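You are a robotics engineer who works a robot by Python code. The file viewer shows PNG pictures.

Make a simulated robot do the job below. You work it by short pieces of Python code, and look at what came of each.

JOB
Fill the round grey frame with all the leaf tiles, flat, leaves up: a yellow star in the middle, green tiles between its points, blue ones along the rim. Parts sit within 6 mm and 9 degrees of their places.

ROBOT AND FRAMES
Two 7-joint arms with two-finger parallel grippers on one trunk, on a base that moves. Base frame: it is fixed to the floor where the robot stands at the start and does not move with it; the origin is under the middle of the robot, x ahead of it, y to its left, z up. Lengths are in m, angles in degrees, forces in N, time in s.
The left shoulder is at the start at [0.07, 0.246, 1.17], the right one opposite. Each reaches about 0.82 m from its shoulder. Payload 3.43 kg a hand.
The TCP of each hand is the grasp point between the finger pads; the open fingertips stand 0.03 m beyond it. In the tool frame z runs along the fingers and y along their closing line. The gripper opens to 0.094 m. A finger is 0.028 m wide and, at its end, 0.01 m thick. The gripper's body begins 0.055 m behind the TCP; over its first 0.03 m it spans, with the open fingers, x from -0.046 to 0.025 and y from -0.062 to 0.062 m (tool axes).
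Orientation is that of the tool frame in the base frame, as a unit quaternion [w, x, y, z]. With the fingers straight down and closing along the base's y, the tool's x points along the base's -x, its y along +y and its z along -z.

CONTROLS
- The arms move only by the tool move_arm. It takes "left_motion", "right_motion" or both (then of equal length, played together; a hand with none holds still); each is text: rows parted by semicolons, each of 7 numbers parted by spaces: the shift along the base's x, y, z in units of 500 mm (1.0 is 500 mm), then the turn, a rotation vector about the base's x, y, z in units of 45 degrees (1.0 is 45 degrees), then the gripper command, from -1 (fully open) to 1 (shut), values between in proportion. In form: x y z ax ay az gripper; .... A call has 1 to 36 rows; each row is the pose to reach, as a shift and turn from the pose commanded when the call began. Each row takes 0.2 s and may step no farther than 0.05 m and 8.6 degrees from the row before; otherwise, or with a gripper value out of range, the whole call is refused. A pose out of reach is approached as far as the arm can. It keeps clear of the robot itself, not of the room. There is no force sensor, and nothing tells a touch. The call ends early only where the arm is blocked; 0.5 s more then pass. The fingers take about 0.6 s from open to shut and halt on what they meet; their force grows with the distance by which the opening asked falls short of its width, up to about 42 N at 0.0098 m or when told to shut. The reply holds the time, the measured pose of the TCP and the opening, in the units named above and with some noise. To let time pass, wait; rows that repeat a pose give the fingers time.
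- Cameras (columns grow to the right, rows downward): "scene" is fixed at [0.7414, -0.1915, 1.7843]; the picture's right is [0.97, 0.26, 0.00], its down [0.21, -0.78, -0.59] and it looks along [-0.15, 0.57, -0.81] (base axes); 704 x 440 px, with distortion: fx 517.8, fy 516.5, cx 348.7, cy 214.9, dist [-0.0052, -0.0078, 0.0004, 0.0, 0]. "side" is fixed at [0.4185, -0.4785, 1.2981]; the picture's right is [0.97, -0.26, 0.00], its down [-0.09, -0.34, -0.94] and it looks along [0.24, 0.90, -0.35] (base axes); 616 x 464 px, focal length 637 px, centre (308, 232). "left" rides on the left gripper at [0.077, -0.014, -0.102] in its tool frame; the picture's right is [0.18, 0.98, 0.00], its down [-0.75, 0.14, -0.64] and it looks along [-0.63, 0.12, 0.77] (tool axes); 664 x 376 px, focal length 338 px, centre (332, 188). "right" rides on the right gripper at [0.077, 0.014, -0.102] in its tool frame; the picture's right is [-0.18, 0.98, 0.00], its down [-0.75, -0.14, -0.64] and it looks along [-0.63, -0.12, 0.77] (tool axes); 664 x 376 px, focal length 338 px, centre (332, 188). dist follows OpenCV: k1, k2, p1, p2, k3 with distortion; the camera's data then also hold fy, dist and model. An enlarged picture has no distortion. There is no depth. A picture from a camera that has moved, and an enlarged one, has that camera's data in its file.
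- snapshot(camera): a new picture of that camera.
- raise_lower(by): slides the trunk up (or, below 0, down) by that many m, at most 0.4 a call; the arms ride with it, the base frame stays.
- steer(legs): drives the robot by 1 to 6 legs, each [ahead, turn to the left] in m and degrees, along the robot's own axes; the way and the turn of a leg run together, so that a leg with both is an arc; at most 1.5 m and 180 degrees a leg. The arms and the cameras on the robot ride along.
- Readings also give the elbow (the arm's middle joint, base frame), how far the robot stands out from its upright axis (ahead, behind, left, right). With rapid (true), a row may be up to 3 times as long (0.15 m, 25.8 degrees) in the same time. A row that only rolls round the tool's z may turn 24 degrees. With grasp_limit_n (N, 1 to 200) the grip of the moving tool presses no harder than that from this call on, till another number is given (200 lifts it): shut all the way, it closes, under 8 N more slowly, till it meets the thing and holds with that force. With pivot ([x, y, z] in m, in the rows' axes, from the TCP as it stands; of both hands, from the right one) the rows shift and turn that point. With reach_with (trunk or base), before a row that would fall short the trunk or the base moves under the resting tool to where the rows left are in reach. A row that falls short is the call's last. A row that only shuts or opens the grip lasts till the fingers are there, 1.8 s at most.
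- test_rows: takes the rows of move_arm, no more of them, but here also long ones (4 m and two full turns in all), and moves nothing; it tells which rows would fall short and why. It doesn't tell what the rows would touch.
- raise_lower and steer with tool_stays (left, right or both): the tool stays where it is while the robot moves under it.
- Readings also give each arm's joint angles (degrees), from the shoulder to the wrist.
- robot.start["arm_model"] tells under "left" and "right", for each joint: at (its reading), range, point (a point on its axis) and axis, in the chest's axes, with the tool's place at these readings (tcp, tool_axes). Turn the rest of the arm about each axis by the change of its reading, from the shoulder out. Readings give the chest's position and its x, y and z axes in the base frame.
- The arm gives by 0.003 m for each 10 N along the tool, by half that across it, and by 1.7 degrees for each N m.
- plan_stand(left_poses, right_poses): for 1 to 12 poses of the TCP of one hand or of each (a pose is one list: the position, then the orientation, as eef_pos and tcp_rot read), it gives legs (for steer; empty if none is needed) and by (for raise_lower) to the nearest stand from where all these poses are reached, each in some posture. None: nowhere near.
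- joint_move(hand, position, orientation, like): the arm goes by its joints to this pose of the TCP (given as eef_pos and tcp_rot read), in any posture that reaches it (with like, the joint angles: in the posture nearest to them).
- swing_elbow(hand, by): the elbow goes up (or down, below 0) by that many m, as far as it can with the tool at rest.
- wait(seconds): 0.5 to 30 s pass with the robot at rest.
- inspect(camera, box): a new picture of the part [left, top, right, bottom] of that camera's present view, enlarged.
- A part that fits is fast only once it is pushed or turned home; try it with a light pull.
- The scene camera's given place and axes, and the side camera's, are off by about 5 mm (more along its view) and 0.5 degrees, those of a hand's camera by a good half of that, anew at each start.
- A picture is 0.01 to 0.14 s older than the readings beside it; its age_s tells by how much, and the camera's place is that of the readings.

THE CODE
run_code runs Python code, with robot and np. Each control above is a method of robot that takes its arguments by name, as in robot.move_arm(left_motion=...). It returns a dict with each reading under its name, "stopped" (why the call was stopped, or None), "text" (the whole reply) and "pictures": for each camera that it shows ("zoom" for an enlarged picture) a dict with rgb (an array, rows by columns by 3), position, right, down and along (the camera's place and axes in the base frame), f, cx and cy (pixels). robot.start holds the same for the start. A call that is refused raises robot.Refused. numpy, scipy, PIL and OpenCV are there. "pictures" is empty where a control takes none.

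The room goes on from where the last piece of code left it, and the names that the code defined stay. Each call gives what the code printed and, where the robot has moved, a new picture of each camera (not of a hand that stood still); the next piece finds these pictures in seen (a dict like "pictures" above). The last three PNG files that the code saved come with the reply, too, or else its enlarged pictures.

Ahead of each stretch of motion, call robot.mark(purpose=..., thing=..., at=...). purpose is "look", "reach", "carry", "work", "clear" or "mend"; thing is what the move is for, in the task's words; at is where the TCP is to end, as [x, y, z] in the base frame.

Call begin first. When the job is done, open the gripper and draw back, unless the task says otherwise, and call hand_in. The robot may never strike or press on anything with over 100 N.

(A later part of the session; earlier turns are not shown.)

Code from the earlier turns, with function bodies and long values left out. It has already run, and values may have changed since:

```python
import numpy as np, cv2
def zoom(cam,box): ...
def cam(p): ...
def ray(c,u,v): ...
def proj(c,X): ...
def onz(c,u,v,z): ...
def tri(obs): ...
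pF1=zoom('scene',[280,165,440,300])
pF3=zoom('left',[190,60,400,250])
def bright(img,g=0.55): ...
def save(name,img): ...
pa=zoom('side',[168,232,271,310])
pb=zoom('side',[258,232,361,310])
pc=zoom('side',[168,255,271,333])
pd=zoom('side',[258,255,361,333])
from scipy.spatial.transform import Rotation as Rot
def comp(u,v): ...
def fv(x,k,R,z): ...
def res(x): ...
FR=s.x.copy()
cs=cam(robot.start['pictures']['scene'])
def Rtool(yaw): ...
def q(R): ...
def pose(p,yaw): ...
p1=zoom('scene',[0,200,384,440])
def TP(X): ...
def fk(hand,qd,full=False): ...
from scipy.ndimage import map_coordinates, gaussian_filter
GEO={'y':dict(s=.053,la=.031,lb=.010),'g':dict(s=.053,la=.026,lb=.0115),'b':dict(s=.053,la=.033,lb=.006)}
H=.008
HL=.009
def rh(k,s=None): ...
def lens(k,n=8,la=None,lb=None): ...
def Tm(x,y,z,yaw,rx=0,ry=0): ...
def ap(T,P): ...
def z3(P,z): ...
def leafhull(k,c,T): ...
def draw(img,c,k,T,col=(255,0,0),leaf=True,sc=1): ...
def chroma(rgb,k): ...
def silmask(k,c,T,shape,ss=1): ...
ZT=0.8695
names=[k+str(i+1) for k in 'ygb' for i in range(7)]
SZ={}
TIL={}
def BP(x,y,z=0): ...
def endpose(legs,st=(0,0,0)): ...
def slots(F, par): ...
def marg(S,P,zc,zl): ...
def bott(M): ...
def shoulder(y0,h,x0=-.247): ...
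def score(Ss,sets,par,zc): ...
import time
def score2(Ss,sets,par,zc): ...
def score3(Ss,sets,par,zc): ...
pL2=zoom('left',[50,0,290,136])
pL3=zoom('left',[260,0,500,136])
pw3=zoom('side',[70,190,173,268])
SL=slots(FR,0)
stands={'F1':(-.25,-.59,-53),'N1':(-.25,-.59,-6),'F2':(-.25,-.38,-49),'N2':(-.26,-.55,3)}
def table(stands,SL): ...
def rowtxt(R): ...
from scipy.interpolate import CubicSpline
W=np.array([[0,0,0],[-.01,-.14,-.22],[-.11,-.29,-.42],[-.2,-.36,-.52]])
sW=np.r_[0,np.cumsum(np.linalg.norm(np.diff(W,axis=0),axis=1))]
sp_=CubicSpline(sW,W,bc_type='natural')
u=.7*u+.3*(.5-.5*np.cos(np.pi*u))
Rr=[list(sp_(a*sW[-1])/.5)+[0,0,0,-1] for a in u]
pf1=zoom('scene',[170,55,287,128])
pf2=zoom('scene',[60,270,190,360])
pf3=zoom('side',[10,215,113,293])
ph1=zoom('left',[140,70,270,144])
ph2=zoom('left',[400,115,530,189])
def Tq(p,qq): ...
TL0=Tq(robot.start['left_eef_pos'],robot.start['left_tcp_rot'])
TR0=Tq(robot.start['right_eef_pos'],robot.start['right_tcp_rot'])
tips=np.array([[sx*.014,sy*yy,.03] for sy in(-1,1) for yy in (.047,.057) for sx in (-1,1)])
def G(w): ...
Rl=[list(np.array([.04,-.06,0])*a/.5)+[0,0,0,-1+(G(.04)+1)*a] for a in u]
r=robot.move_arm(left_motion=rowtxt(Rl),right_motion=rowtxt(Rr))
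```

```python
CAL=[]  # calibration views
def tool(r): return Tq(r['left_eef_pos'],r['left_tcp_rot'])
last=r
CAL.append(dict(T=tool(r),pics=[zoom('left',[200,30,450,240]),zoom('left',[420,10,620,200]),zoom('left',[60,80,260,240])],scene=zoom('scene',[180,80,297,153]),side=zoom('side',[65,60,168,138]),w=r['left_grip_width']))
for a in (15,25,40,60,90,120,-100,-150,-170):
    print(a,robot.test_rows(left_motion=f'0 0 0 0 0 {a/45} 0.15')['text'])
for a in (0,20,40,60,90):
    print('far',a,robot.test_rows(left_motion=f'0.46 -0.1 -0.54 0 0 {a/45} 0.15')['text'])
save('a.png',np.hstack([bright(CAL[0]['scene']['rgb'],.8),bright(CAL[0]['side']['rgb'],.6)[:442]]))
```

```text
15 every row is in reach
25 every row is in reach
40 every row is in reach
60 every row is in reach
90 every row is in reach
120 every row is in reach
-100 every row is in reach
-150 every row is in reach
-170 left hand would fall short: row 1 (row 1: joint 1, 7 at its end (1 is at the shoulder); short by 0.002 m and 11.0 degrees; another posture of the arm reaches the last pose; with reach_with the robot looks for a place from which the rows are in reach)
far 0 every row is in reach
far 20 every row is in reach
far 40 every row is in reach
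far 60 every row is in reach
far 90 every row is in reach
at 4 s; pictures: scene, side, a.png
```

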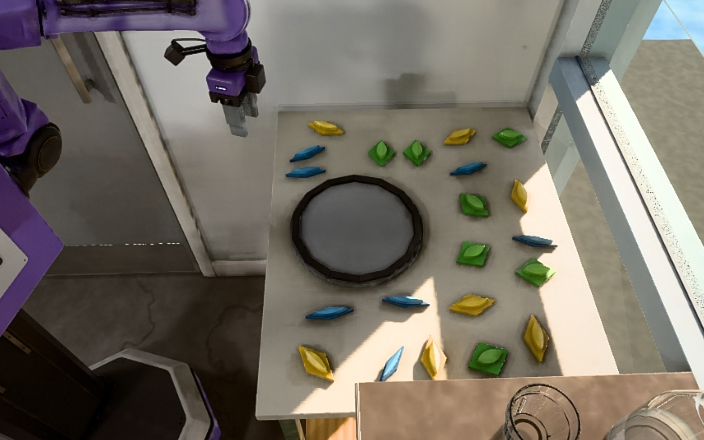

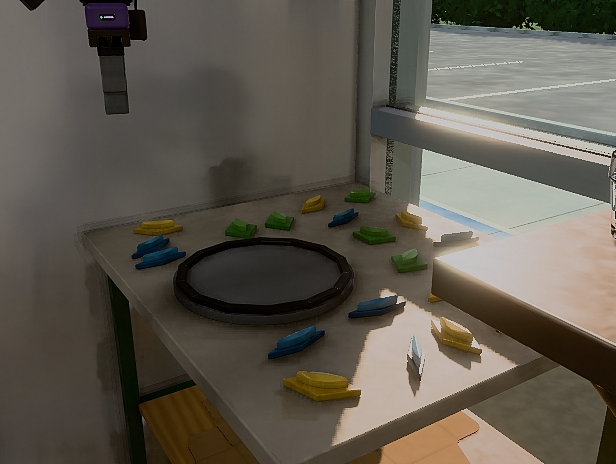

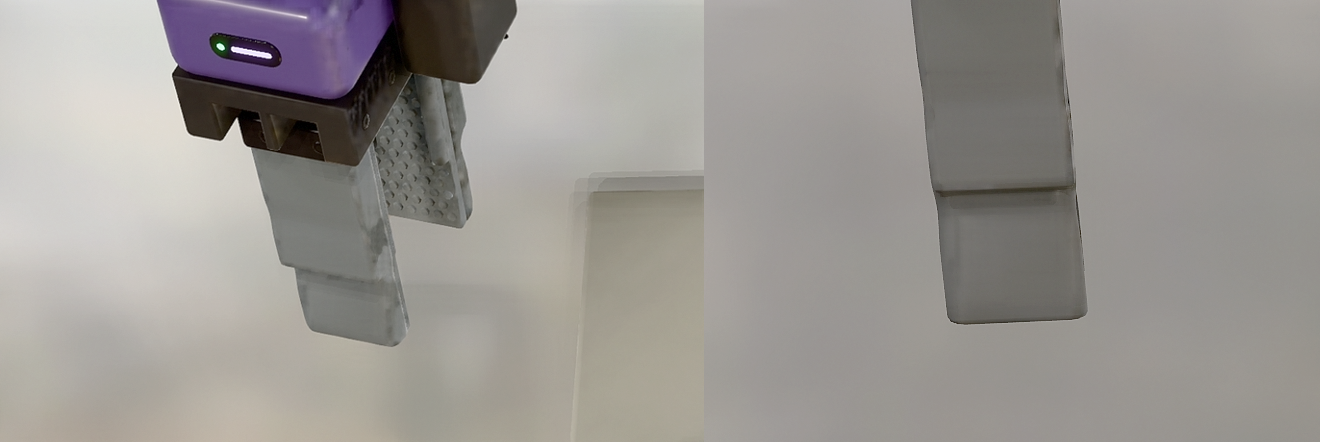

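```python
def basepose(r):
    c=r['chest position'];ax=r['chest axes'][0];return np.array([c[0],c[1],np.degrees(np.arctan2(ax[1],ax[0]))])
def legs_to(r,x,y,h,back=False):
    b=basepose(r);P=BP(x,y)[:2];d=P-b[:2];L=np.linalg.norm(d);a=np.degrees(np.arctan2(d[1],d[0]))
    if back: a+=180;L=-L
    w=lambda t:float((t+180)%360-180)
    return [[0,w(a-b[2])],[float(L),0],[0,w(h+16.6-a)]]
legs=legs_to(last,-.25,-.59,-53);print(legs)
robot.mark(purpose='reach',thing='yellow leaf tile',at=[float(v) for v in BP(.31,-.67,1.18)])
last=robot.steer(legs=legs);print(last['text']);b=basepose(last);print(TP([*b[:2],0]),b[2]-16.6)
```

```text
[[0, 22.648251884868472], [0.2536341745065036, 0], [0, -59.04825188486846]]
time_s: 10.2
left_eef_pos: [0.7992, 0.186, 1.1783]
left_tcp_rot: [0.0, 0.311, 0.95, 0.001]
left_grip_width: 0.04
left_joint angles: [167.4, -15.8, -38.6, 107.9, 46.2, -86.6, -18.0]
left_elbow: [0.4751, 0.1564, 1.4433]
right_eef_pos: [0.1763, -0.2446, 0.6047]
right_tcp_rot: [-0.002, 0.313, 0.95, 0.0]
right_grip_width: 0.0938
right_joint angles: [59.6, 62.9, 36.0, 114.1, 1.8, 44.5, -90.3]
right_elbow: [0.0927, -0.4109, 1.0747]
trunk travel left (down, up): [-0.75, 0.09]
robot x, y, heading: [0.2388, 0.0967, -36.1]
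stands out: [0.452, 0.272, 0.458, 0.575]
chest position: [0.2379, 0.1, 1.1701]
chest axes: [[0.8048, -0.5935, -0.0001], [0.5935, 0.8048, -0.0002], [0.0002, 0.0001, 1.0]]
[-0.245  -0.5884  0.    ] -53.006930044914036
at 10 s; pictures: scene, right, left, side
```

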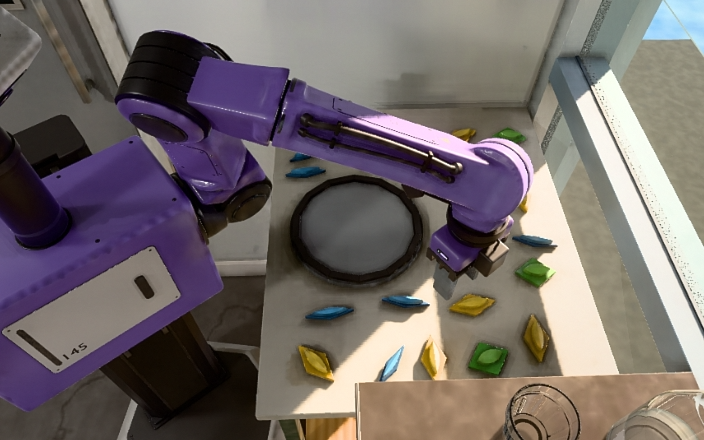

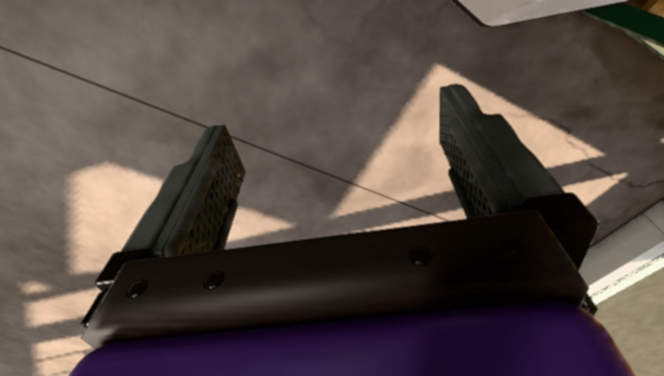

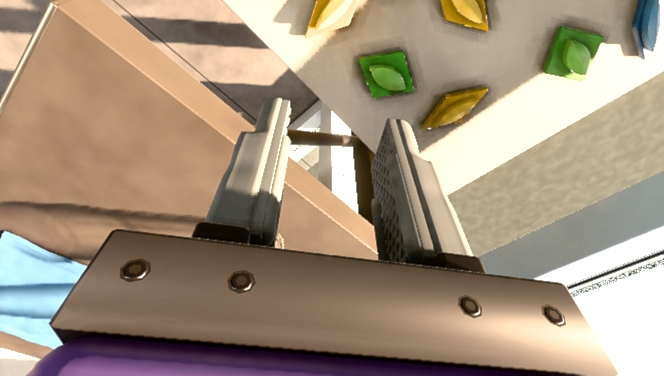

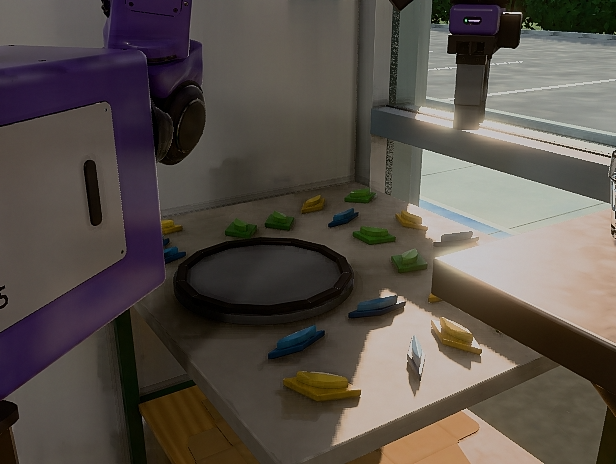

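```python
CAL.append(dict(T=tool(last),pics=[zoom('left',[290,0,520,140]),zoom('left',[460,0,664,116])],scene=zoom('scene',[390,240,507,313]),side=zoom('side',[420,65,523,143]),w=last['left_grip_width']))
SIDEZ=[pa,pb,pc,pd,pw3]+[zoom('side',b) for b in ([215,185,335,275],[290,175,410,265],[345,195,485,300],[255,315,375,405],[340,285,490,390])]
SCF=[zoom('scene',[283,170,400,243]),zoom('scene',[283,222,400,295]),zoom('scene',[320,205,437,278]),pF1]
src=r'''
from scipy.sparse import lil_matrix
aE=np.radians(-10.65);tE=np.radians(40.0)
E=np.eye(4);_r=np.array([-np.sin(aE),np.cos(aE),0]);_o=np.array([np.cos(aE),np.sin(aE),0]);_a=-_o*np.sin(tE)+np.array([0,0,1])*np.cos(tE)
E[:3,:3]=np.c_[_r,np.cross(_a,_r),_a];E[:3,3]=[.077,-.0144,-.102]
def camT(c): T=np.eye(4);T[:3,:3]=c['R'].T;T[:3,3]=c['t'];return T
def withT(c,T): d=dict(c);d['R']=T[:3,:3].T;d['t']=T[:3,3];return d
def dT(d): T=np.eye(4);T[:3,:3]=Rot.from_rotvec(np.radians(d[3:6])).as_matrix();T[:3,3]=np.array(d[:3])*1e-3;return T
inv=np.linalg.inv
FS=dict(Ro=.1383,Rc=.1250,Ri=.1233,H=.008,ch=.002)
def ring(R,z): a=np.arange(14)*2*np.pi/14;return np.c_[R*np.cos(a),R*np.sin(a),np.full(14,z)]
def edgepts(V,ts):
    W=np.roll(V,-1,0);P=(V[:,None]+(W-V)[:,None]*ts[None,:,None]).reshape(-1,3);D=np.repeat(W-V,len(ts),0);return P,D/np.linalg.norm(D,axis=1)[:,None]
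def model(k,s=None,fs=None,h=None):
    if k=='F':
        f=fs or FS;ts=np.linspace(.1,.9,9)
        L=[edgepts(ring(*a),ts) for a in((f['Ro'],0),(f['Ro'],f['H']),(f['Rc'],f['H']),(f['Ri'],f['H']-f['ch']),(f['Ri'],0))]
    else:
        L=[];R=rh(k,s)
        for z in (0,h or H):
            V=z3(R,z);ts=np.linspace(.17 if k=='b' else .09,.94,14)
            for i,j in((0,1),(2,1),(2,3),(0,3)):
                d=V[j]-V[i];L.append((V[i]+ts[:,None]*d,np.tile(d/np.linalg.norm(d),(len(ts),1))))
    return np.vstack([l[0] for l in L]),np.vstack([l[1] for l in L])
def fillhull(m,c,P):
    if (((P-c['t'])@c['R'][2])<.01).any(): return
    cv2.fillConvexPoly(m,np.round(np.clip(cv2.convexHull(proj(c,P).astype(np.float32))-.5,-2e4,2e4)*16).astype(np.int32),1,8,4)
def leafpts(k):
    L=lens(k);return np.vstack([z3(L,H),z3(L,H+HL),[[GEO[k]['la']*.92,0,H+HL+.003],[-GEO[k]['la']*.92,0,H+HL+.003]]])
def omask(k,c,T,shape,part='all'):
    m=np.zeros(shape[:2],np.uint8)
    if k=='F':
        f=FS;Rg=[ring(*a) for a in((f['Ro'],0),(f['Ro'],f['H']),(f['Rc'],f['H']),(f['Ri'],f['H']-f['ch']),(f['Ri'],0))]
        for i in range(14): fillhull(m,c,ap(T,np.array([r[j%14] for r in Rg for j in(i,i+1)])))
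    else:
        if part!='leaf': fillhull(m,c,ap(T,np.vstack([z3(rh(k),0),z3(rh(k),H)])))
        if part!='body': fillhull(m,c,ap(T,leafpts(k)))
    return m
def box(x0,x1,y0,y1,z0,z1): return np.array([[x,y,z] for x in(x0,x1) for y in(y0,y1) for z in(z0,z1)])
def gmask(c,Tt,w,shape,mg=.0015):
    m=np.zeros(shape[:2],np.uint8)
    for s in(-1,1):
        for B in(box(-.014-mg,.014+mg,s*(w/2-mg),s*(w/2+.010+mg),.005,.03+mg),box(-.016-mg,.016+mg,s*(w/2-mg),s*(w/2+.016+mg),-.045,.012+mg),box(-.018,.018,s*(w/2-mg),s*(w/2+.022),-.06,-.035)):
            fillhull(m,c,ap(Tt,B))
    fillhull(m,c,ap(Tt,box(-.046,.026,-.056,.056,-.09,-.05)))
    return m
def chan(p,k):
    key='_ch'+k
    if key not in p:
        if k=='F': a=-np.log(p['rgb'].astype(np.float32).mean(2)+12)*.25
        else: a=chroma(p['rgb'],k)
        p[key]=gaussian_filter(a,1.0)
    return p[key]
def look(m,uv):
    u=np.floor(uv[...,0]).astype(int);v=np.floor(uv[...,1]).astype(int);ok=(u>=0)&(v>=0)&(u<m.shape[1])&(v<m.shape[0])
    return np.where(ok,m[np.clip(v,0,m.shape[0]-1),np.clip(u,0,m.shape[1]-1)].astype(int),-1)
def edges(p,c,k,T,wmm,occ=None,minstep=None):
    """silhouette samples: indices, observed px, outward normals, px per mm"""
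    P,D=model(k);X=ap(T,P);dep=(X-c['t'])@c['R'][2];uv=proj(c,X);sh=p['rgb'].shape
    ins=(dep>.03)&(uv[:,0]>3)&(uv[:,1]>3)&(uv[:,0]<sh[1]-3)&(uv[:,1]<sh[0]-3)
    if ins.sum()<3: return None
    t=proj(c,ap(T,P+D*1e-4))-uv;t/=np.linalg.norm(t,axis=1)[:,None]+1e-12;n=np.c_[-t[:,1],t[:,0]]
    m=omask(k,c,T,sh);a=look(m,uv+2*n);b=look(m,uv-2*n)
    n[(a==1)&(b==0)]*=-1;ok=ins&(a+b==1)&(a>=0)&(b>=0)
    sc=c['f']/dep*1e-3
    if k!='F':
        lm=cv2.dilate(omask(k,c,T,sh,'leaf'),np.ones((3,3),np.uint8),iterations=max(1,int(np.median(sc)*1.0)))
        ok&=look(lm,uv)==0
    if occ is not None: ok&=(look(occ,uv)==0)&(look(occ,uv+n*(sc*.6)[:,None])==0)&(look(occ,uv-n*(sc*.6)[:,None])==0)
    idx=np.where(ok)[0]
    if len(idx)==0: return None
    ch=chan(p,k);W=max(2.5,wmm*np.median(sc[idx]));ds=np.arange(-W-1,W+1.01,.5)
    pr=0
    for o in(-2,0,2):
        S=uv[idx,None]+n[idx,None]*ds[None,:,None]+t[idx,None]*o
        pr=pr+map_coordinates(ch,[S[...,1]-.5,S[...,0]-.5],order=1,mode='nearest')/3
    g=pr[:,:-2]-pr[:,2:];dm=ds[1:-1]
    if occ is not None: g=g*(look(occ,uv[idx,None]+n[idx,None]*dm[None,:,None])<=0)
    j=np.argmax(g*(1-.35*(dm/W)**2),1);r=np.arange(len(idx));good=(j>0)&(j<len(dm)-1);j=np.clip(j,1,len(dm)-2)
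    g0,g1,g2=g[r,j-1],g[r,j],g[r,j+1];den=g0-2*g1+g2;off=np.where(den<-1e-9,.5*(g0-g2)/np.minimum(den,-1e-9),0).clip(-1,1)
    good&=g1>(minstep or {'F':.018,'y':.018,'g':.014,'b':.012}[k])
    d=dm[j]+off*.5
    if good.sum()==0: return None
    return dict(i=idx[good],uv=(uv[idx]+n[idx]*d[:,None])[good],n=n[idx][good],sc=sc[idx][good])
def eres(e,c,T,P): return ((proj(c,ap(T,P[e['i']]))-e['uv'])*e['n']).sum(1)/e['sc']
def show(p,c,objs,es=(),g=.7):
    im=bright(p['rgb'],g).copy()
    for k,T in objs:
        if k=='F':
            for a in((FS['Ro'],FS['H']),(FS['Ri'],0)):
                cv2.polylines(im,[np.round((proj(c,ap(T,ring(*a)))-.5)*16).astype(np.int32)],True,(255,0,0),1,cv2.LINE_AA,4)
        else: draw(im,c,k,T,leaf=False)
    for e in es:
        if e is not None:
            for u,v in e['uv']: cv2.circle(im,(int(u),int(v)),1,(255,255,255),-1)
    return im
'''
exec(src)
for T,p in [(TL0,robot.start['pictures']['left']),(CAL[0]['T'],CAL[0]['pics'][0]),(CAL[1]['T'],CAL[1]['pics'][0])]:
    D=inv(E)@inv(T)@camT(cam(p));print(D[:3,3]*1e3,np.degrees(Rot.from_matrix(D[:3,:3]).as_rotvec()))
TF=Tm(FR[0],FR[1],.881,np.degrees(FR[2]))
outs=[]
for p,T,w in [(pF3,TL0,.094),(pL3,TL0,.094)]+[(p,v['T'],v['w']) for v in CAL for p in v['pics']][:4]:
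    c=cam(p);im=show(p,c,[('F',TF)]+[(n[0],Tm(*TIL[n][:2],ZT,TIL[n][2])) for n in names]);m=gmask(c,T,w,im.shape);im[m>0]//=2;outs.append(im)
save('a.png',np.vstack([np.hstack(outs[i:i+2]) for i in(0,2,4)]))
```

```text
[ 0.5398  1.3335 -0.9454] [ 0.1198 -0.0393  0.0049]
[-1.1499 -0.0361  0.328 ] [-0.0025  0.049  -0.0229]
[ 0.3274  1.2582 -1.7887] [ 0.0309 -0.1716  0.1797]
at 10 s; pictures: a.png
```

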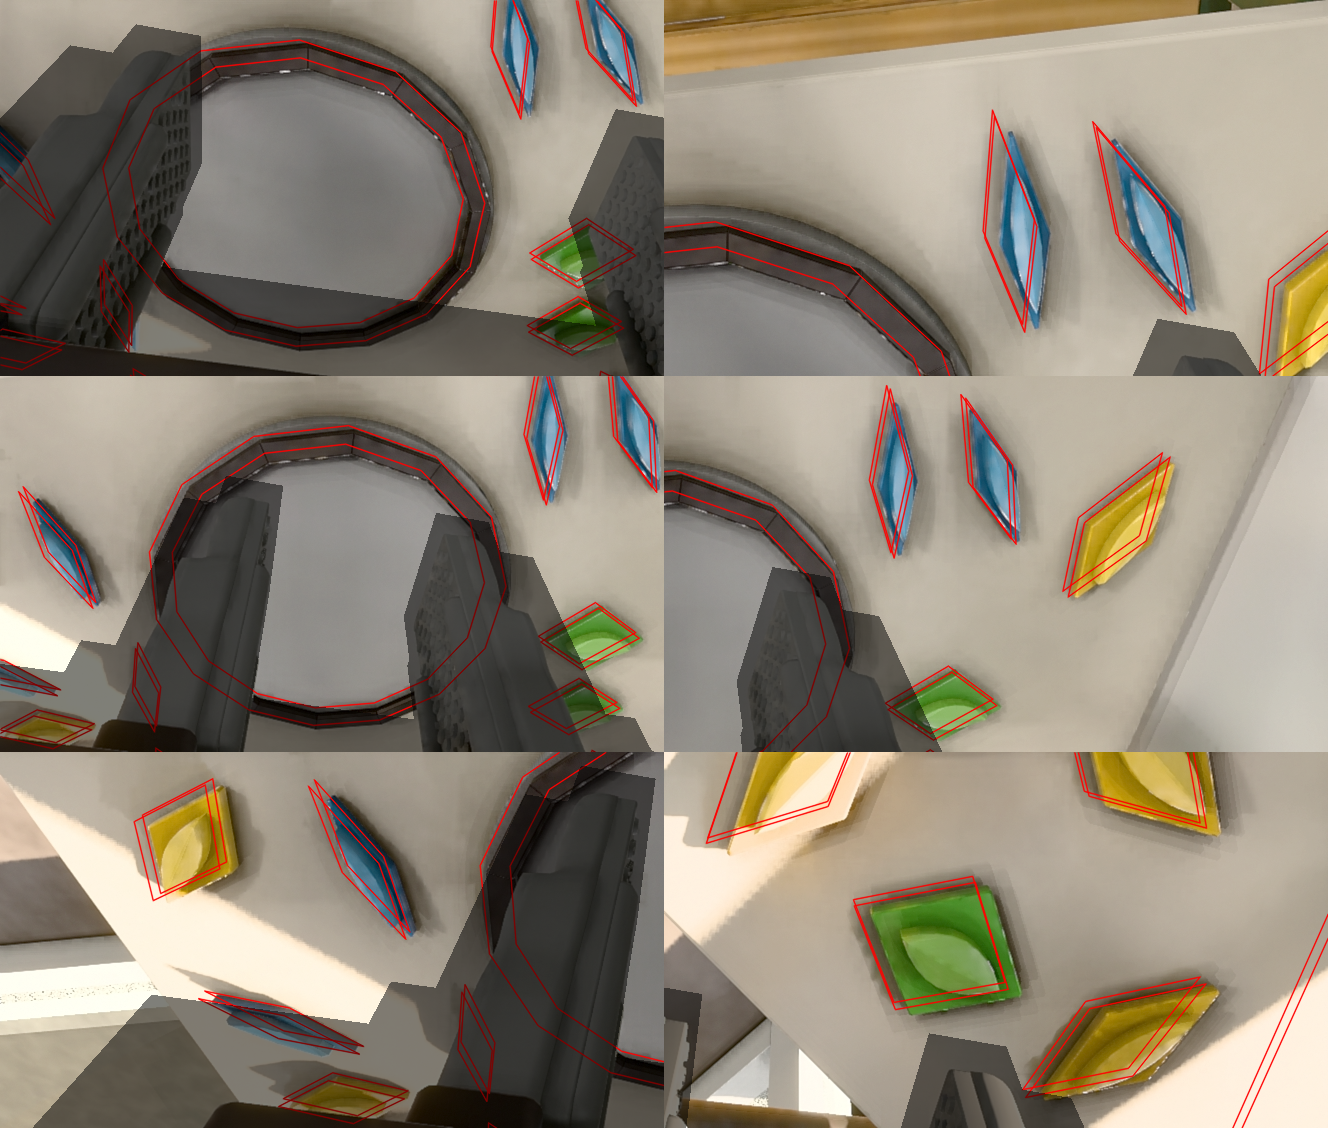

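```python
src2=r'''
def hcam(p,Tt,dE_=None): return withT(cam(p),Tt@E@dT(ST['dE'] if dE_ is None else dE_))
def fcam(p,nm,d=None): c=cam(p);return withT(c,camT(c)@dT(ST[nm] if d is None else d))
def tileT(n,S=None): S=S or ST;v=S['t_'+n];return Tm(v[0]*1e-3,v[1]*1e-3,S['z'][0]*1e-3,v[2])
def frameT(S=None): S=S or ST;v=S['F'];return Tm(v[0]*1e-3,v[1]*1e-3,S['z'][1]*1e-3,v[2])
def vcam(v,p,S=None):
    S=S or ST
    if v['kind']=='hand': return withT(cam(p),v['T']@dT(S['v%d'%v['id']])@E@dT(S['dE']))
    return fcam(p,v['kind'],S[v['kind']])
def collect(wmm,views):
    obs=[]
    for v in views:
        for p in v['pics']:
            c=vcam(v,p);occ=gmask(c,v['T']@dT(ST['v%d'%v['id']]),v['w'],p['rgb'].shape) if v['kind']=='hand' else None
            if v.get('held') is not None: occ=occ|cv2.dilate(omask(v['held'][0],c,v['T']@v['held'][1],p['rgb'].shape),np.ones((9,9),np.uint8))
            for n in ['F']+list(v['tiles']):
                if 'only' in p and n not in p['only']: continue
                T=frameT() if n=='F' else tileT(n)
                if n=='F' and v.get('noframe'): continue
                e=edges(p,c,n[0],T,wmm,occ)
                if e is not None and len(e['i'])>=4: obs.append((v,p,n,e))
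    return obs
def applyshape():
    for k,s in zip('ygb',ST['s']): GEO[k]['s']=s*1e-3
    FS.update(Ro=ST['fs'][0]*1e-3,Rc=ST['fs'][1]*1e-3,Ri=ST['fs'][2]*1e-3,H=ST['fs'][3]*1e-3)
    globals()['H']=ST['h'][0]*1e-3
def bundle(obs,fs=.3,free=None):
    keys=[k for k in ST if free is None or free(k)];off={};o=0
    for k in keys: off[k]=np.arange(o,o+len(ST[k]));o+=len(ST[k])
    def unp(x): S=dict(ST);S.update({k:x[off[k]] for k in keys});return S
    def blocks(S,only=None):
        M={k:model(k,s*1e-3,h=S['h'][0]*1e-3)[0] for k,s in zip('ygb',S['s'])}
        M['F']=model('F',fs=dict(Ro=S['fs'][0]*1e-3,Rc=S['fs'][1]*1e-3,Ri=S['fs'][2]*1e-3,H=S['fs'][3]*1e-3,ch=.002))[0]
        out=[];cc={}
        for j,(v,p,n,e) in enumerate(obs):
            if only is not None and only not in dep[j]: out.append(None);continue
            if id(p) not in cc: cc[id(p)]=vcam(v,p,S)
            out.append(eres(e,cc[id(p)],frameT(S) if n=='F' else tileT(n,S),M[n[0]]))
        return out
    dep=[{'z'}|({'F','fs'} if n=='F' else {'t_'+n,'s','h'})|({'dE','v%d'%v['id']} if v['kind']=='hand' else {v['kind']}) for v,p,n,e in obs]
    def extra(S):
        r=[(np.array(S[k])-PRI[k][0])/PRI[k][1] for k in keys if k in PRI]
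        for p,A,B,uv,sg in PAD:
            c=hcam(p,np.eye(4),S['dE']);a,b=proj(c,np.array([A,B]));d=(b-a)/np.linalg.norm(b-a);w=np.array(uv)-a
            r.append([(d[0]*w[1]-d[1]*w[0])/(c['f']/.14*1e-3)/sg])
        return np.concatenate(r)
    x=np.concatenate([ST[k] for k in keys]).astype(float)
    for it in range(3):
        S=unp(x);B=blocks(S);r0=np.concatenate(B);st=np.r_[0,np.cumsum([len(b) for b in B])];e0=extra(S)
        sg=np.concatenate([np.hypot(.35,1.2/e['sc'])*np.sqrt(max(1,len(e['i'])/16)) for v,p,n,e in obs])
        J=np.zeros((len(r0),len(x)));Je=np.zeros((len(e0),len(x)))
        for k in keys:
            for i in off[k]:
                x2=x.copy();x2[i]+=.01;S2=unp(x2)
                for j,b in enumerate(blocks(S2,k)):
                    if b is not None: J[st[j]:st[j+1],i]=(b-B[j])/.01
                Je[:,i]=(extra(S2)-e0)/.01
        dx=np.zeros(len(x))
        for _ in range(6):
            rr=r0+J@dx;w=1/(1+(rr/fs)**2)/sg**2 if _ or it else 1/(1+(rr/(3*fs))**2)/sg**2
            A=J.T@(J*w[:,None])+Je.T@Je+1e-3*np.eye(len(x));dx=-np.linalg.solve(A,J.T@(w*r0)+Je.T@e0)
        x+=dx
        if np.abs(dx).max()<.05: break
    ST.update(unp(x));applyshape();C=np.sqrt(np.diag(inv(A)));r=np.concatenate(blocks(ST))
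    return {k:C[off[k]] for k in keys},np.median(np.abs(r))
def addview(T,pics,w,tiles,**kw):
    v=dict(kind='hand',id=len(VIEWS),T=T,pics=pics,w=w,tiles=list(tiles),**kw);VIEWS.append(v)
    ST['v%d'%v['id']]=np.zeros(6);PRI['v%d'%v['id']]=(np.zeros(6),np.array([.5,.5,.5,.12,.12,.12]));return v
'''
exec(src2)
ST=dict(dE=np.zeros(6),scene=np.zeros(6),side=np.zeros(6),z=np.array([869.5,881.]),F=np.array([FR[0]*1e3,FR[1]*1e3,np.degrees(FR[2])]),s=np.array([52.3,53,50.5]),h=np.array([8.]),fs=np.array([138.3,125,123.3,8.]))
for n in names: ST['t_'+n]=TIL[n]*[1e3,1e3,1]
PRI=dict(dE=(np.zeros(6),np.array([3,3,3,.3,.3,.3])),scene=(np.zeros(6),np.array([5,5,8,.5,.5,.5])),side=(np.zeros(6),np.array([5,5,8,.5,.5,.5])),h=(np.array([8.]),np.array([.3])),fs=(ST['fs'].copy(),np.array([2,2,2,.3])))
for n in names: SZ[n]['only']=[n]
for p in SCF: p['only']=['F']
for p in SIDEZ[:4]: p['only']=['F']
SIDEZ[4]['only']=['y1'];SIDEZ[5]['only']=['g1','g2'];SIDEZ[6]['only']=['y2','g3','b3','g4'];SIDEZ[7]['only']=['y3','g5'];SIDEZ[8]['only']=['b6','y7'];SIDEZ[9]['only']=['b5','b7','y6']
VIEWS=[dict(kind='scene',id=0,pics=list(SZ.values())+SCF,tiles=names),dict(kind='side',id=1,pics=SIDEZ,tiles=names)]
addview(TL0,[pF3,pL2,pL3],.0942,names)
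for v in CAL: addview(v['T'],v['pics'],v['w'],names)
PAD=[(ph1,[.014,-.0471,.03],[-.014,-.0471,.03],(424,110),.3),(ph1,[.014,-.0471,.03],[-.014,-.0471,.03],(427,365),.3),
     (ph2,[.014,.0471,.03],[-.014,.0471,.03],(240,76),.3),(ph2,[.014,.0471,.03],[-.014,.0471,.03],(133,300),.3),
     (ph2,[.0128,.04,.029],[.0128,.05,.029],(246,70),.8),(ph2,[-.0128,.04,.029],[-.0128,.05,.029],(129,316),.8),(ph1,[.0128,-.04,.029],[.0128,-.05,.029],(419,95),.8)]
applyshape()
for wmm,fs in [(9,2.),(6,1.),(3,.5),(1.5,.3)]:
    t0=time.time();obs=collect(wmm,VIEWS);C,med=bundle(obs,fs);print(wmm,len(obs),med,round(time.time()-t0,1))
for k in ST:
    if not k.startswith('t_'): print(k,ST[k].round(2),C[k].round(2))
```

```text
9 78 0.3584871876499761 6.9
6 79 0.2621293581858428 5.0
3 79 0.19937214903912884 5.6
1.5 79 0.16625200873130752 4.9
dE [-0.9  -1.53  4.28  0.22  0.02 -0.03] [0.33 0.51 0.57 0.12 0.11 0.1 ]
scene [ 7.09  3.82  2.61  0.12 -0.04  0.04] [1.72 1.76 1.85 0.08 0.1  0.09]
side [-0.59  1.21 -2.41 -0.15  0.37  0.25] [1.63 1.17 1.78 0.03 0.1  0.05]
z [859.43 874.34] [1.14 1.1 ]
F [597.99 429.85 106.75] [0.94 0.6  0.24]
s [52.6  52.7  49.93] [0.2  0.19 0.33]
h [8.41] [0.15]
fs [139.51 125.51 124.28   7.92] [0.31 0.3  0.28 0.2 ]
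v2 [ 0.12  0.13 -0.23  0.05  0.02  0.03] [0.44 0.44 0.41 0.08 0.09 0.08]
v3 [-0.19 -0.21  0.22 -0.05  0.    0.01] [0.42 0.43 0.39 0.08 0.09 0.08]
v4 [ 0.17 -0.   -0.03  0.    0.01 -0.01] [0.49 0.48 0.46 0.1  0.11 0.09]
at 10 s; pictures: none, as the robot has not moved
```

```python
def overlay(v,p,obs=()):
    c=vcam(v,p);return show(p,c,([] if v.get('noframe') else [('F',frameT())])+[(n[0],tileT(n)) for n in v['tiles'] if ((tileT(n)[:3,3]-c['t'])@c['R'][2])>.06],[e for vv,pp,n,e in obs if pp is p])
obs=collect(1.5,VIEWS)
outs=[overlay(v,p,obs) for v in VIEWS[2:] for p in v['pics']]
save('a.png',np.vstack([np.hstack([outs[i],outs[j]]) for i,j in((0,2),(3,4),(6,7))]))
outs=[overlay(VIEWS[1],p,obs) for p in SIDEZ]
save('b.png',np.vstack([np.hstack([outs[i],outs[j]]) for i,j in((0,3),(6,8))]))
for n in names: print(n,ST['t_'+n].round(1),C['t_'+n].round(1))
```

```text
y1 [446.9 708.1 175.7] [1.2 1.1 0.4]
y2 [774.8 764.   43.3] [1.6 1.4 0.5]
y3 [935.5 614.2 108.5] [1.6 1.3 0.6]
y4 [861.6 312.4  25. ] [1.3 0.8 0.3]
y5 [985.1 275.2 103. ] [1.5 1.  0.4]
y6 [808.7 189.4  91. ] [1.1 0.9 0.5]
y7 [601.9 122.5 150.7] [0.9 0.8 0.3]
g1 [600.8 661.4 103.3] [1.2 1.  0.6]
g2 [682.8 684.7 104.2] [1.3 1.1 0.5]
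g3 [893.6 794.6  11. ] [1.8 1.6 0.6]
g4 [835.4 560.1 145.2] [1.4 1.1 0.7]
g5 [849.1 430.2  42. ] [1.3 0.9 0.6]
g6 [976.4 419.6  14.6] [1.6 1.1 0.5]
g7 [903.2 211.3  36.5] [1.3 0.9 0.5]
b1 [429.8 612.6  43.6] [1.  0.9 0.3]
b2 [443.8 554.   23.6] [1.1 0.8 0.3]
b3 [810.1 663.6  32.2] [1.6 1.3 0.4]
b4 [972.  495.    1.9] [1.7 1.2 0.4]
b5 [735.  285.5   8.1] [1.3 0.7 0.4]
b6 [598.3 223.3  24.8] [1.  0.7 0.3]
b7 [735.3 154.   70.9] [1.1 1.  0.3]
at 10 s; pictures: a.png, b.png
```

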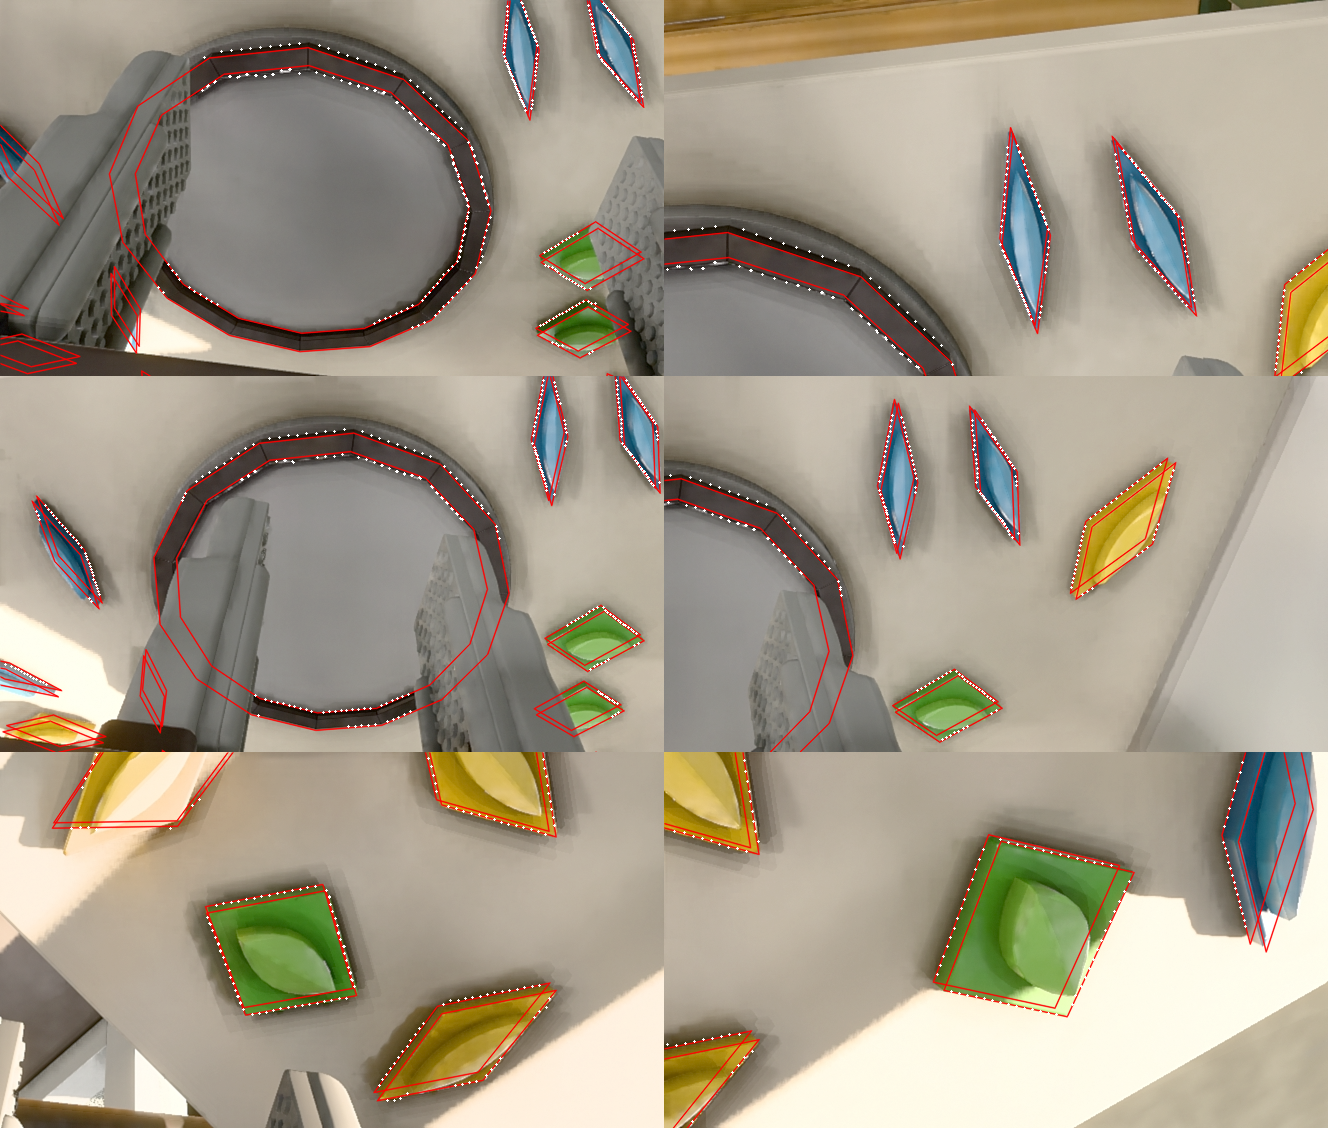

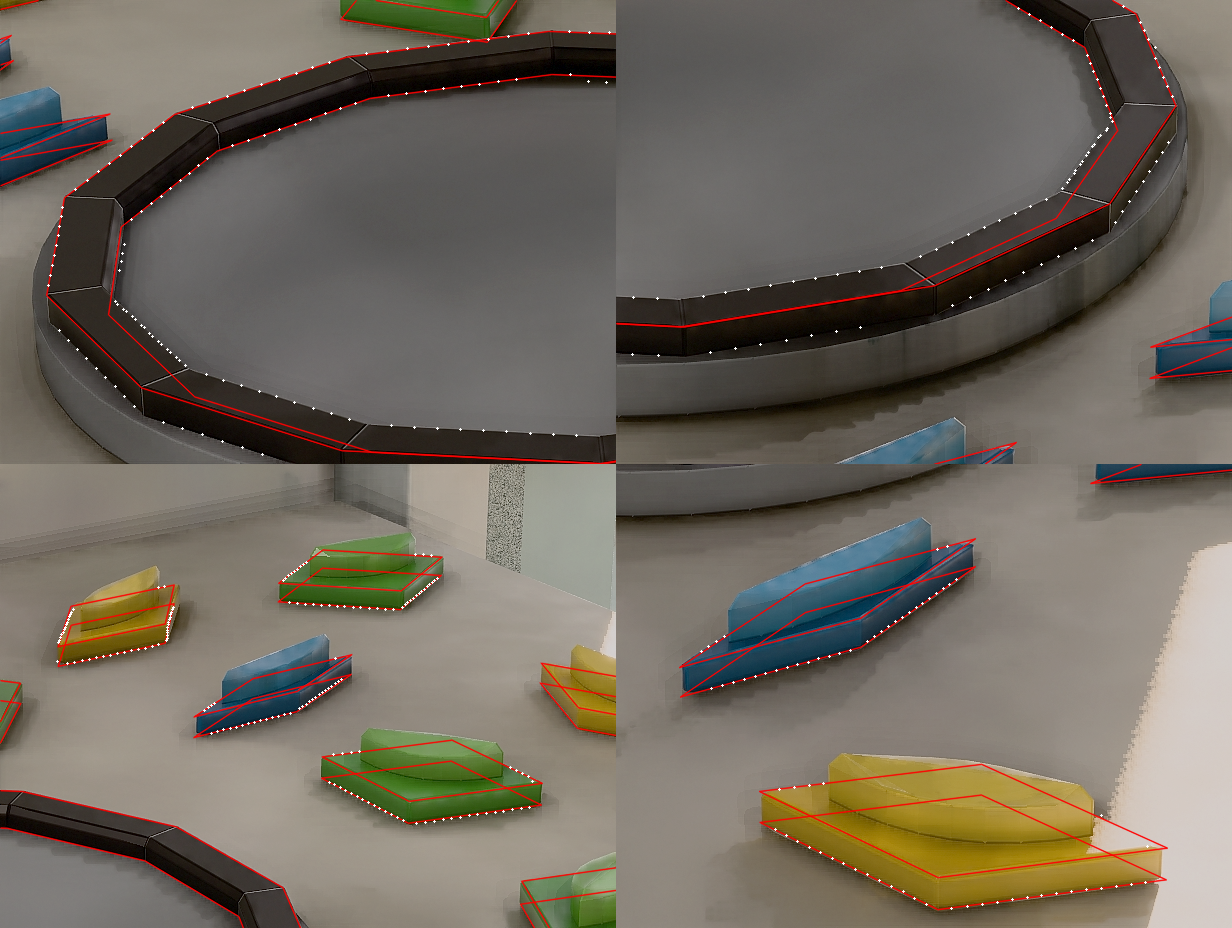

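```python
ST['t_y6']=np.array([805.5,187.,105.5])
pw1=zoom('scene',[515,30,632,103]);pw2=zoom('side',[345,85,448,163])
save('a.png',np.hstack([bright(pw1['rgb'],.8),bright(pw2['rgb'],.6)[:442]]))
cS=fcam(robot.start['pictures']['scene'],'scene');cD=fcam(robot.start['pictures']['side'],'side')
X,e=tri([(cS,357,384),(cD,434,258)]);print('counter',TP(X),TP(onz(cS,700,372,X[2])))
print('table far corner',TP(onz(cS,527,107,.8594)),TP(onz(cS,615,373,.8594)),'near',TP(onz(cS,278,111,.8594)))
print('wall bottom',[TP(onz(fcam(p1,'scene'),*uv,0)) for uv in [(395,140),(488,138)]])
```

```text
counter [ 0.1782 -0.7702  1.0473] [ 0.6717 -0.7679  1.0473]
table far corner [0.6545 0.0039 0.8594] [ 0.6489 -0.7024  0.8594] near [0.0051 0.0075 0.8594]
wall bottom [array([-0.3393,  0.0149,  0.    ]), array([-0.1392,  0.0141,  0.    ])]
at 10 s; pictures: a.png
```

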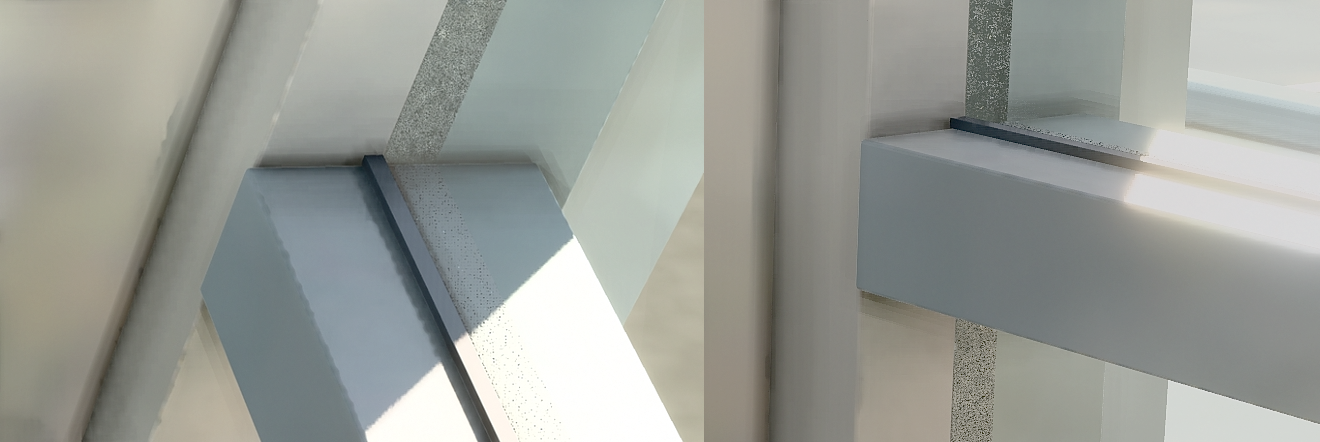

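```python
for a,b in [((247,169),(160,140)),((201,287),(154,288))]:
    X,e=tri([(fcam(pw1,'scene'),*a),(fcam(pw2,'side'),*b)]);print('rail',TP(X),e)
Wc=np.array([.7992,.186,1.368]);print(proj(cS,Wc),(Wc-cS['t'])@cS['R'][2]/517.8)
src3=r'''
def Rd(yaw): return Rtool(yaw).as_matrix()
def yawof(T): return np.degrees(np.arctan2(-T[1,0],-T[0,0]))
wrap=lambda a:(a+180)%360-180
def mk(p,yaw): T=np.eye(4);T[:3,:3]=Rd(yaw);T[:3,3]=p;return T
def bez(P,n=400):
    P=np.array(P,float);t=np.linspace(0,1,n)[:,None];from math import comb
    return sum(comb(len(P)-1,i)*t**i*(1-t)**(len(P)-1-i)*P[i] for i in range(len(P)))
def arc(p0,p1,ztop,up=.022,down=.022,via=None):
    """dense path: straight up, over the top, straight down"""
    p0=np.array(p0,float);p1=np.array(p1,float);a=p0+[0,0,up];b=p1+[0,0,down]
    za=max(ztop,a[2]);zb=max(ztop,b[2]);d=(p1-p0)*[1,1,0];L=np.linalg.norm(d);e=d/max(L,1e-6)*min(.05,L/2.5)
    A=np.r_[p0[:2],za];B=np.r_[p1[:2],zb];A2=A+e;B2=B-e
    if via is None: mid=np.linspace(A2,B2,100)
    else:
        v=np.r_[via[:2],(za+zb)/2];u0=(v-A)*[1,1,0];u1=(B-v)*[1,1,0];A2=A+u0/np.linalg.norm(u0)*np.linalg.norm(e);B2=B-u1/np.linalg.norm(u1)*np.linalg.norm(e);mid=bez([A2,v,B2],100)
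    return np.vstack([np.linspace(p0,a,30),bez([a,A,A2],60),mid,bez([B2,B,b],60),np.linspace(b,p1,30)]),(30,250)
def timed(path,span,dyaw,vmax=.044,v0=.011,v1=.007,acc=.011,wmax=8.0):
    """rows (position, fraction of the turn); slow at both ends"""
    s=np.r_[0,np.cumsum(np.linalg.norm(np.diff(path,axis=0),axis=1)+1e-9)];sa,sb=s[span[0]],s[min(span[1],len(s)-1)]
    g=np.linspace(0,s[-1],2000);x=np.clip((g-sa)/max(sb-sa,1e-6),0,1);fr=.6*x+.4*x*x*(3-2*x)
    v=np.minimum(vmax,np.minimum(np.sqrt(v0**2+2*acc*g),np.sqrt(v1**2+2*acc*.6*(s[-1]-g))))
    dt=np.maximum(np.diff(g)/v[1:],np.abs(np.diff(fr)*dyaw)/wmax);t=np.r_[0,np.cumsum(dt)];n=int(np.ceil(t[-1]))
    gi=np.interp(np.linspace(0,t[-1],n+1)[1:],t,g)
    return np.c_[[np.interp(gi,s,path[:,i]) for i in range(3)]].T,np.interp(gi,g,fr)
def mkrows(P,fr,T1,gs):
    R0=Rot.from_matrix(CUR[:3,:3]);dy=T1['dyaw'];Rz=Rot.from_euler('z',dy,degrees=True)
    rest=(Rot.from_matrix(T1['R'])*(Rz*R0).inv()).as_rotvec();rows=[]
    for p,f,g in zip(P,fr,gs):
        rv=(Rot.from_rotvec(rest*f)*Rot.from_euler('z',dy*f,degrees=True)).as_rotvec()
        rows.append(list((p-CUR[:3,3])/.5)+list(np.degrees(rv)/45)+[g])
    return rows
def after(r,rows=None):
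    global CUR,last
    last=r;M=tool(r)
    if rows is None or r['stopped']: CUR=M;return
    Pd=CUR.copy();Pd[:3,3]+=np.array(rows[-1][:3])*.5;Pd[:3,:3]=Rot.from_rotvec(np.radians(np.array(rows[-1][3:6])*45)).as_matrix()@CUR[:3,:3]
    dp=M[:3,3]-Pd[:3,3];dr=Rot.from_matrix(M[:3,:3]@Pd[:3,:3].T).as_rotvec()
    Pd[:3,3]+=dp*.5;Pd[:3,:3]=Rot.from_rotvec(dr*.5).as_matrix()@Pd[:3,:3];CUR=Pd
    el=TP(r['left_elbow']);print('t',r['time_s'],'err mm',(dp*1e3).round(1),'deg',np.degrees(dr).round(2),'w',r['left_grip_width'],'q',r['left_joint angles'],'elbow',el.round(2),'chest',r['chest position'][2])
def go(rows,**kw):
    t=robot.test_rows(left_motion=rowtxt(rows))['text']
    if 'every row is in reach' not in t: raise RuntimeError(t)
    r=robot.move_arm(left_motion=rowtxt(rows),**kw)
    if r['stopped']: print('STOPPED',r['stopped'],r['text'])
    after(r,rows);return r
def travel(p1,yaw1,ztop,g0,g1,up=.022,down=.022,via=None,dyaw=None,**kw):
    dy=wrap(yaw1-yawof(CUR)) if dyaw is None else dyaw
    path,span=arc(CUR[:3,3],p1,ztop,up,down,via);P,fr=timed(path,span,dy,**kw)
    gs=[g0 if f<.15 else g1 for f in fr]
    return mkrows(P,fr,dict(dyaw=dy,R=Rd(yaw1)),gs)
def L3(p): return [round(float(v),4) for v in p]
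'''
exec(src3)
CUR=tool(last)
def zgrasp(): return ST['z'][0]*1e-3+H+.002+.03
t=ST['t_y5'];p_h=np.array([t[0]*1e-3,t[1]*1e-3,zgrasp()+.018]);yw=t[2]-180
path=bez([CUR[:3,3],CUR[:3,3]*.3+p_h*.7+[-.01,.02,.06],p_h+[0,0,.13],p_h]);dy=wrap(yw-yawof(CUR))
P,fr=timed(path,(0,330),dy);rows=mkrows(P,fr,dict(dyaw=dy,R=Rd(yw)),[G(.04)]*len(P))
print(len(rows),np.array([TP(p) for p in P]).round(3),robot.test_rows(left_motion=rowtxt(rows))['text'])
```

```text
rail [ 0.663  -0.0349  1.0424] [np.float64(0.0005111605697905457), np.float64(0.0005111605697904303)]
rail [ 0.6642 -0.0323  0.9844] [np.float64(0.0007301682055319821), np.float64(0.0007301682055321397)]
[[489.5872 178.6427]] 0.001042642818897658
12 [[ 0.329 -0.663  1.168]
 [ 0.348 -0.657  1.152]
 [ 0.375 -0.65   1.13 ]
 [ 0.407 -0.643  1.105]
 [ 0.44  -0.637  1.079]
 [ 0.471 -0.633  1.051]
 [ 0.496 -0.632  1.021]
 [ 0.511 -0.633  0.991]
 [ 0.518 -0.633  0.964]
 [ 0.52  -0.634  0.943]
 [ 0.521 -0.634  0.927]
 [ 0.521 -0.634  0.918]] every row is in reach
at 10 s; pictures: scene, side
```

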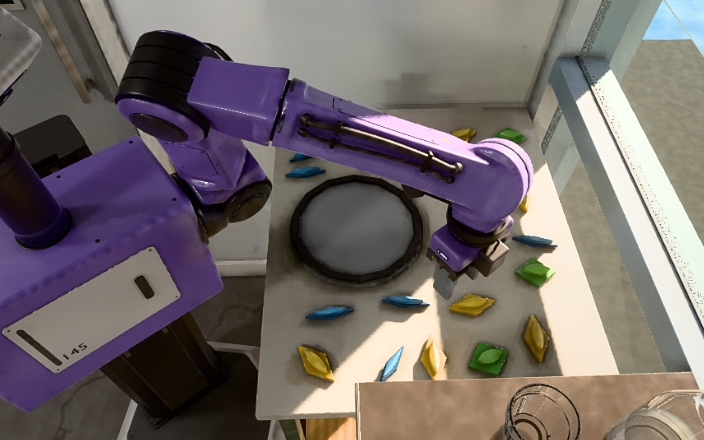

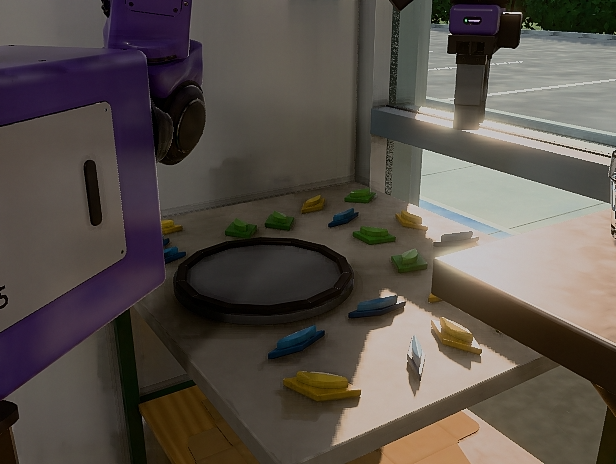

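```python
ONTABLE=list(names)
robot.mark(purpose='reach',thing='yellow leaf tile',at=L3(p_h-[0,0,.018]))
r=go(rows)
def handpics(boxes): return [zoom('left',b) for b in boxes]
BOXG=[[200,0,470,215],[0,0,332,188],[332,20,664,208]]
v=addview(CUR.copy(),handpics(BOXG),r['left_grip_width'],[n for n in ONTABLE if n!='y6'])
save('a.png',np.vstack([overlay(v,p) for p in v['pics']]))
```

```text
t 13.2 err mm [-1.1  1.5  2.6] deg [-0.02  0.16 -0.08] w 0.04 q [124.2, 26.2, -29.5, 69.1, 30.5, -61.8, -69.9] elbow [ 0.24 -0.59  1.29] chest 1.1706
at 13 s; pictures: scene, left, side, a.png
```

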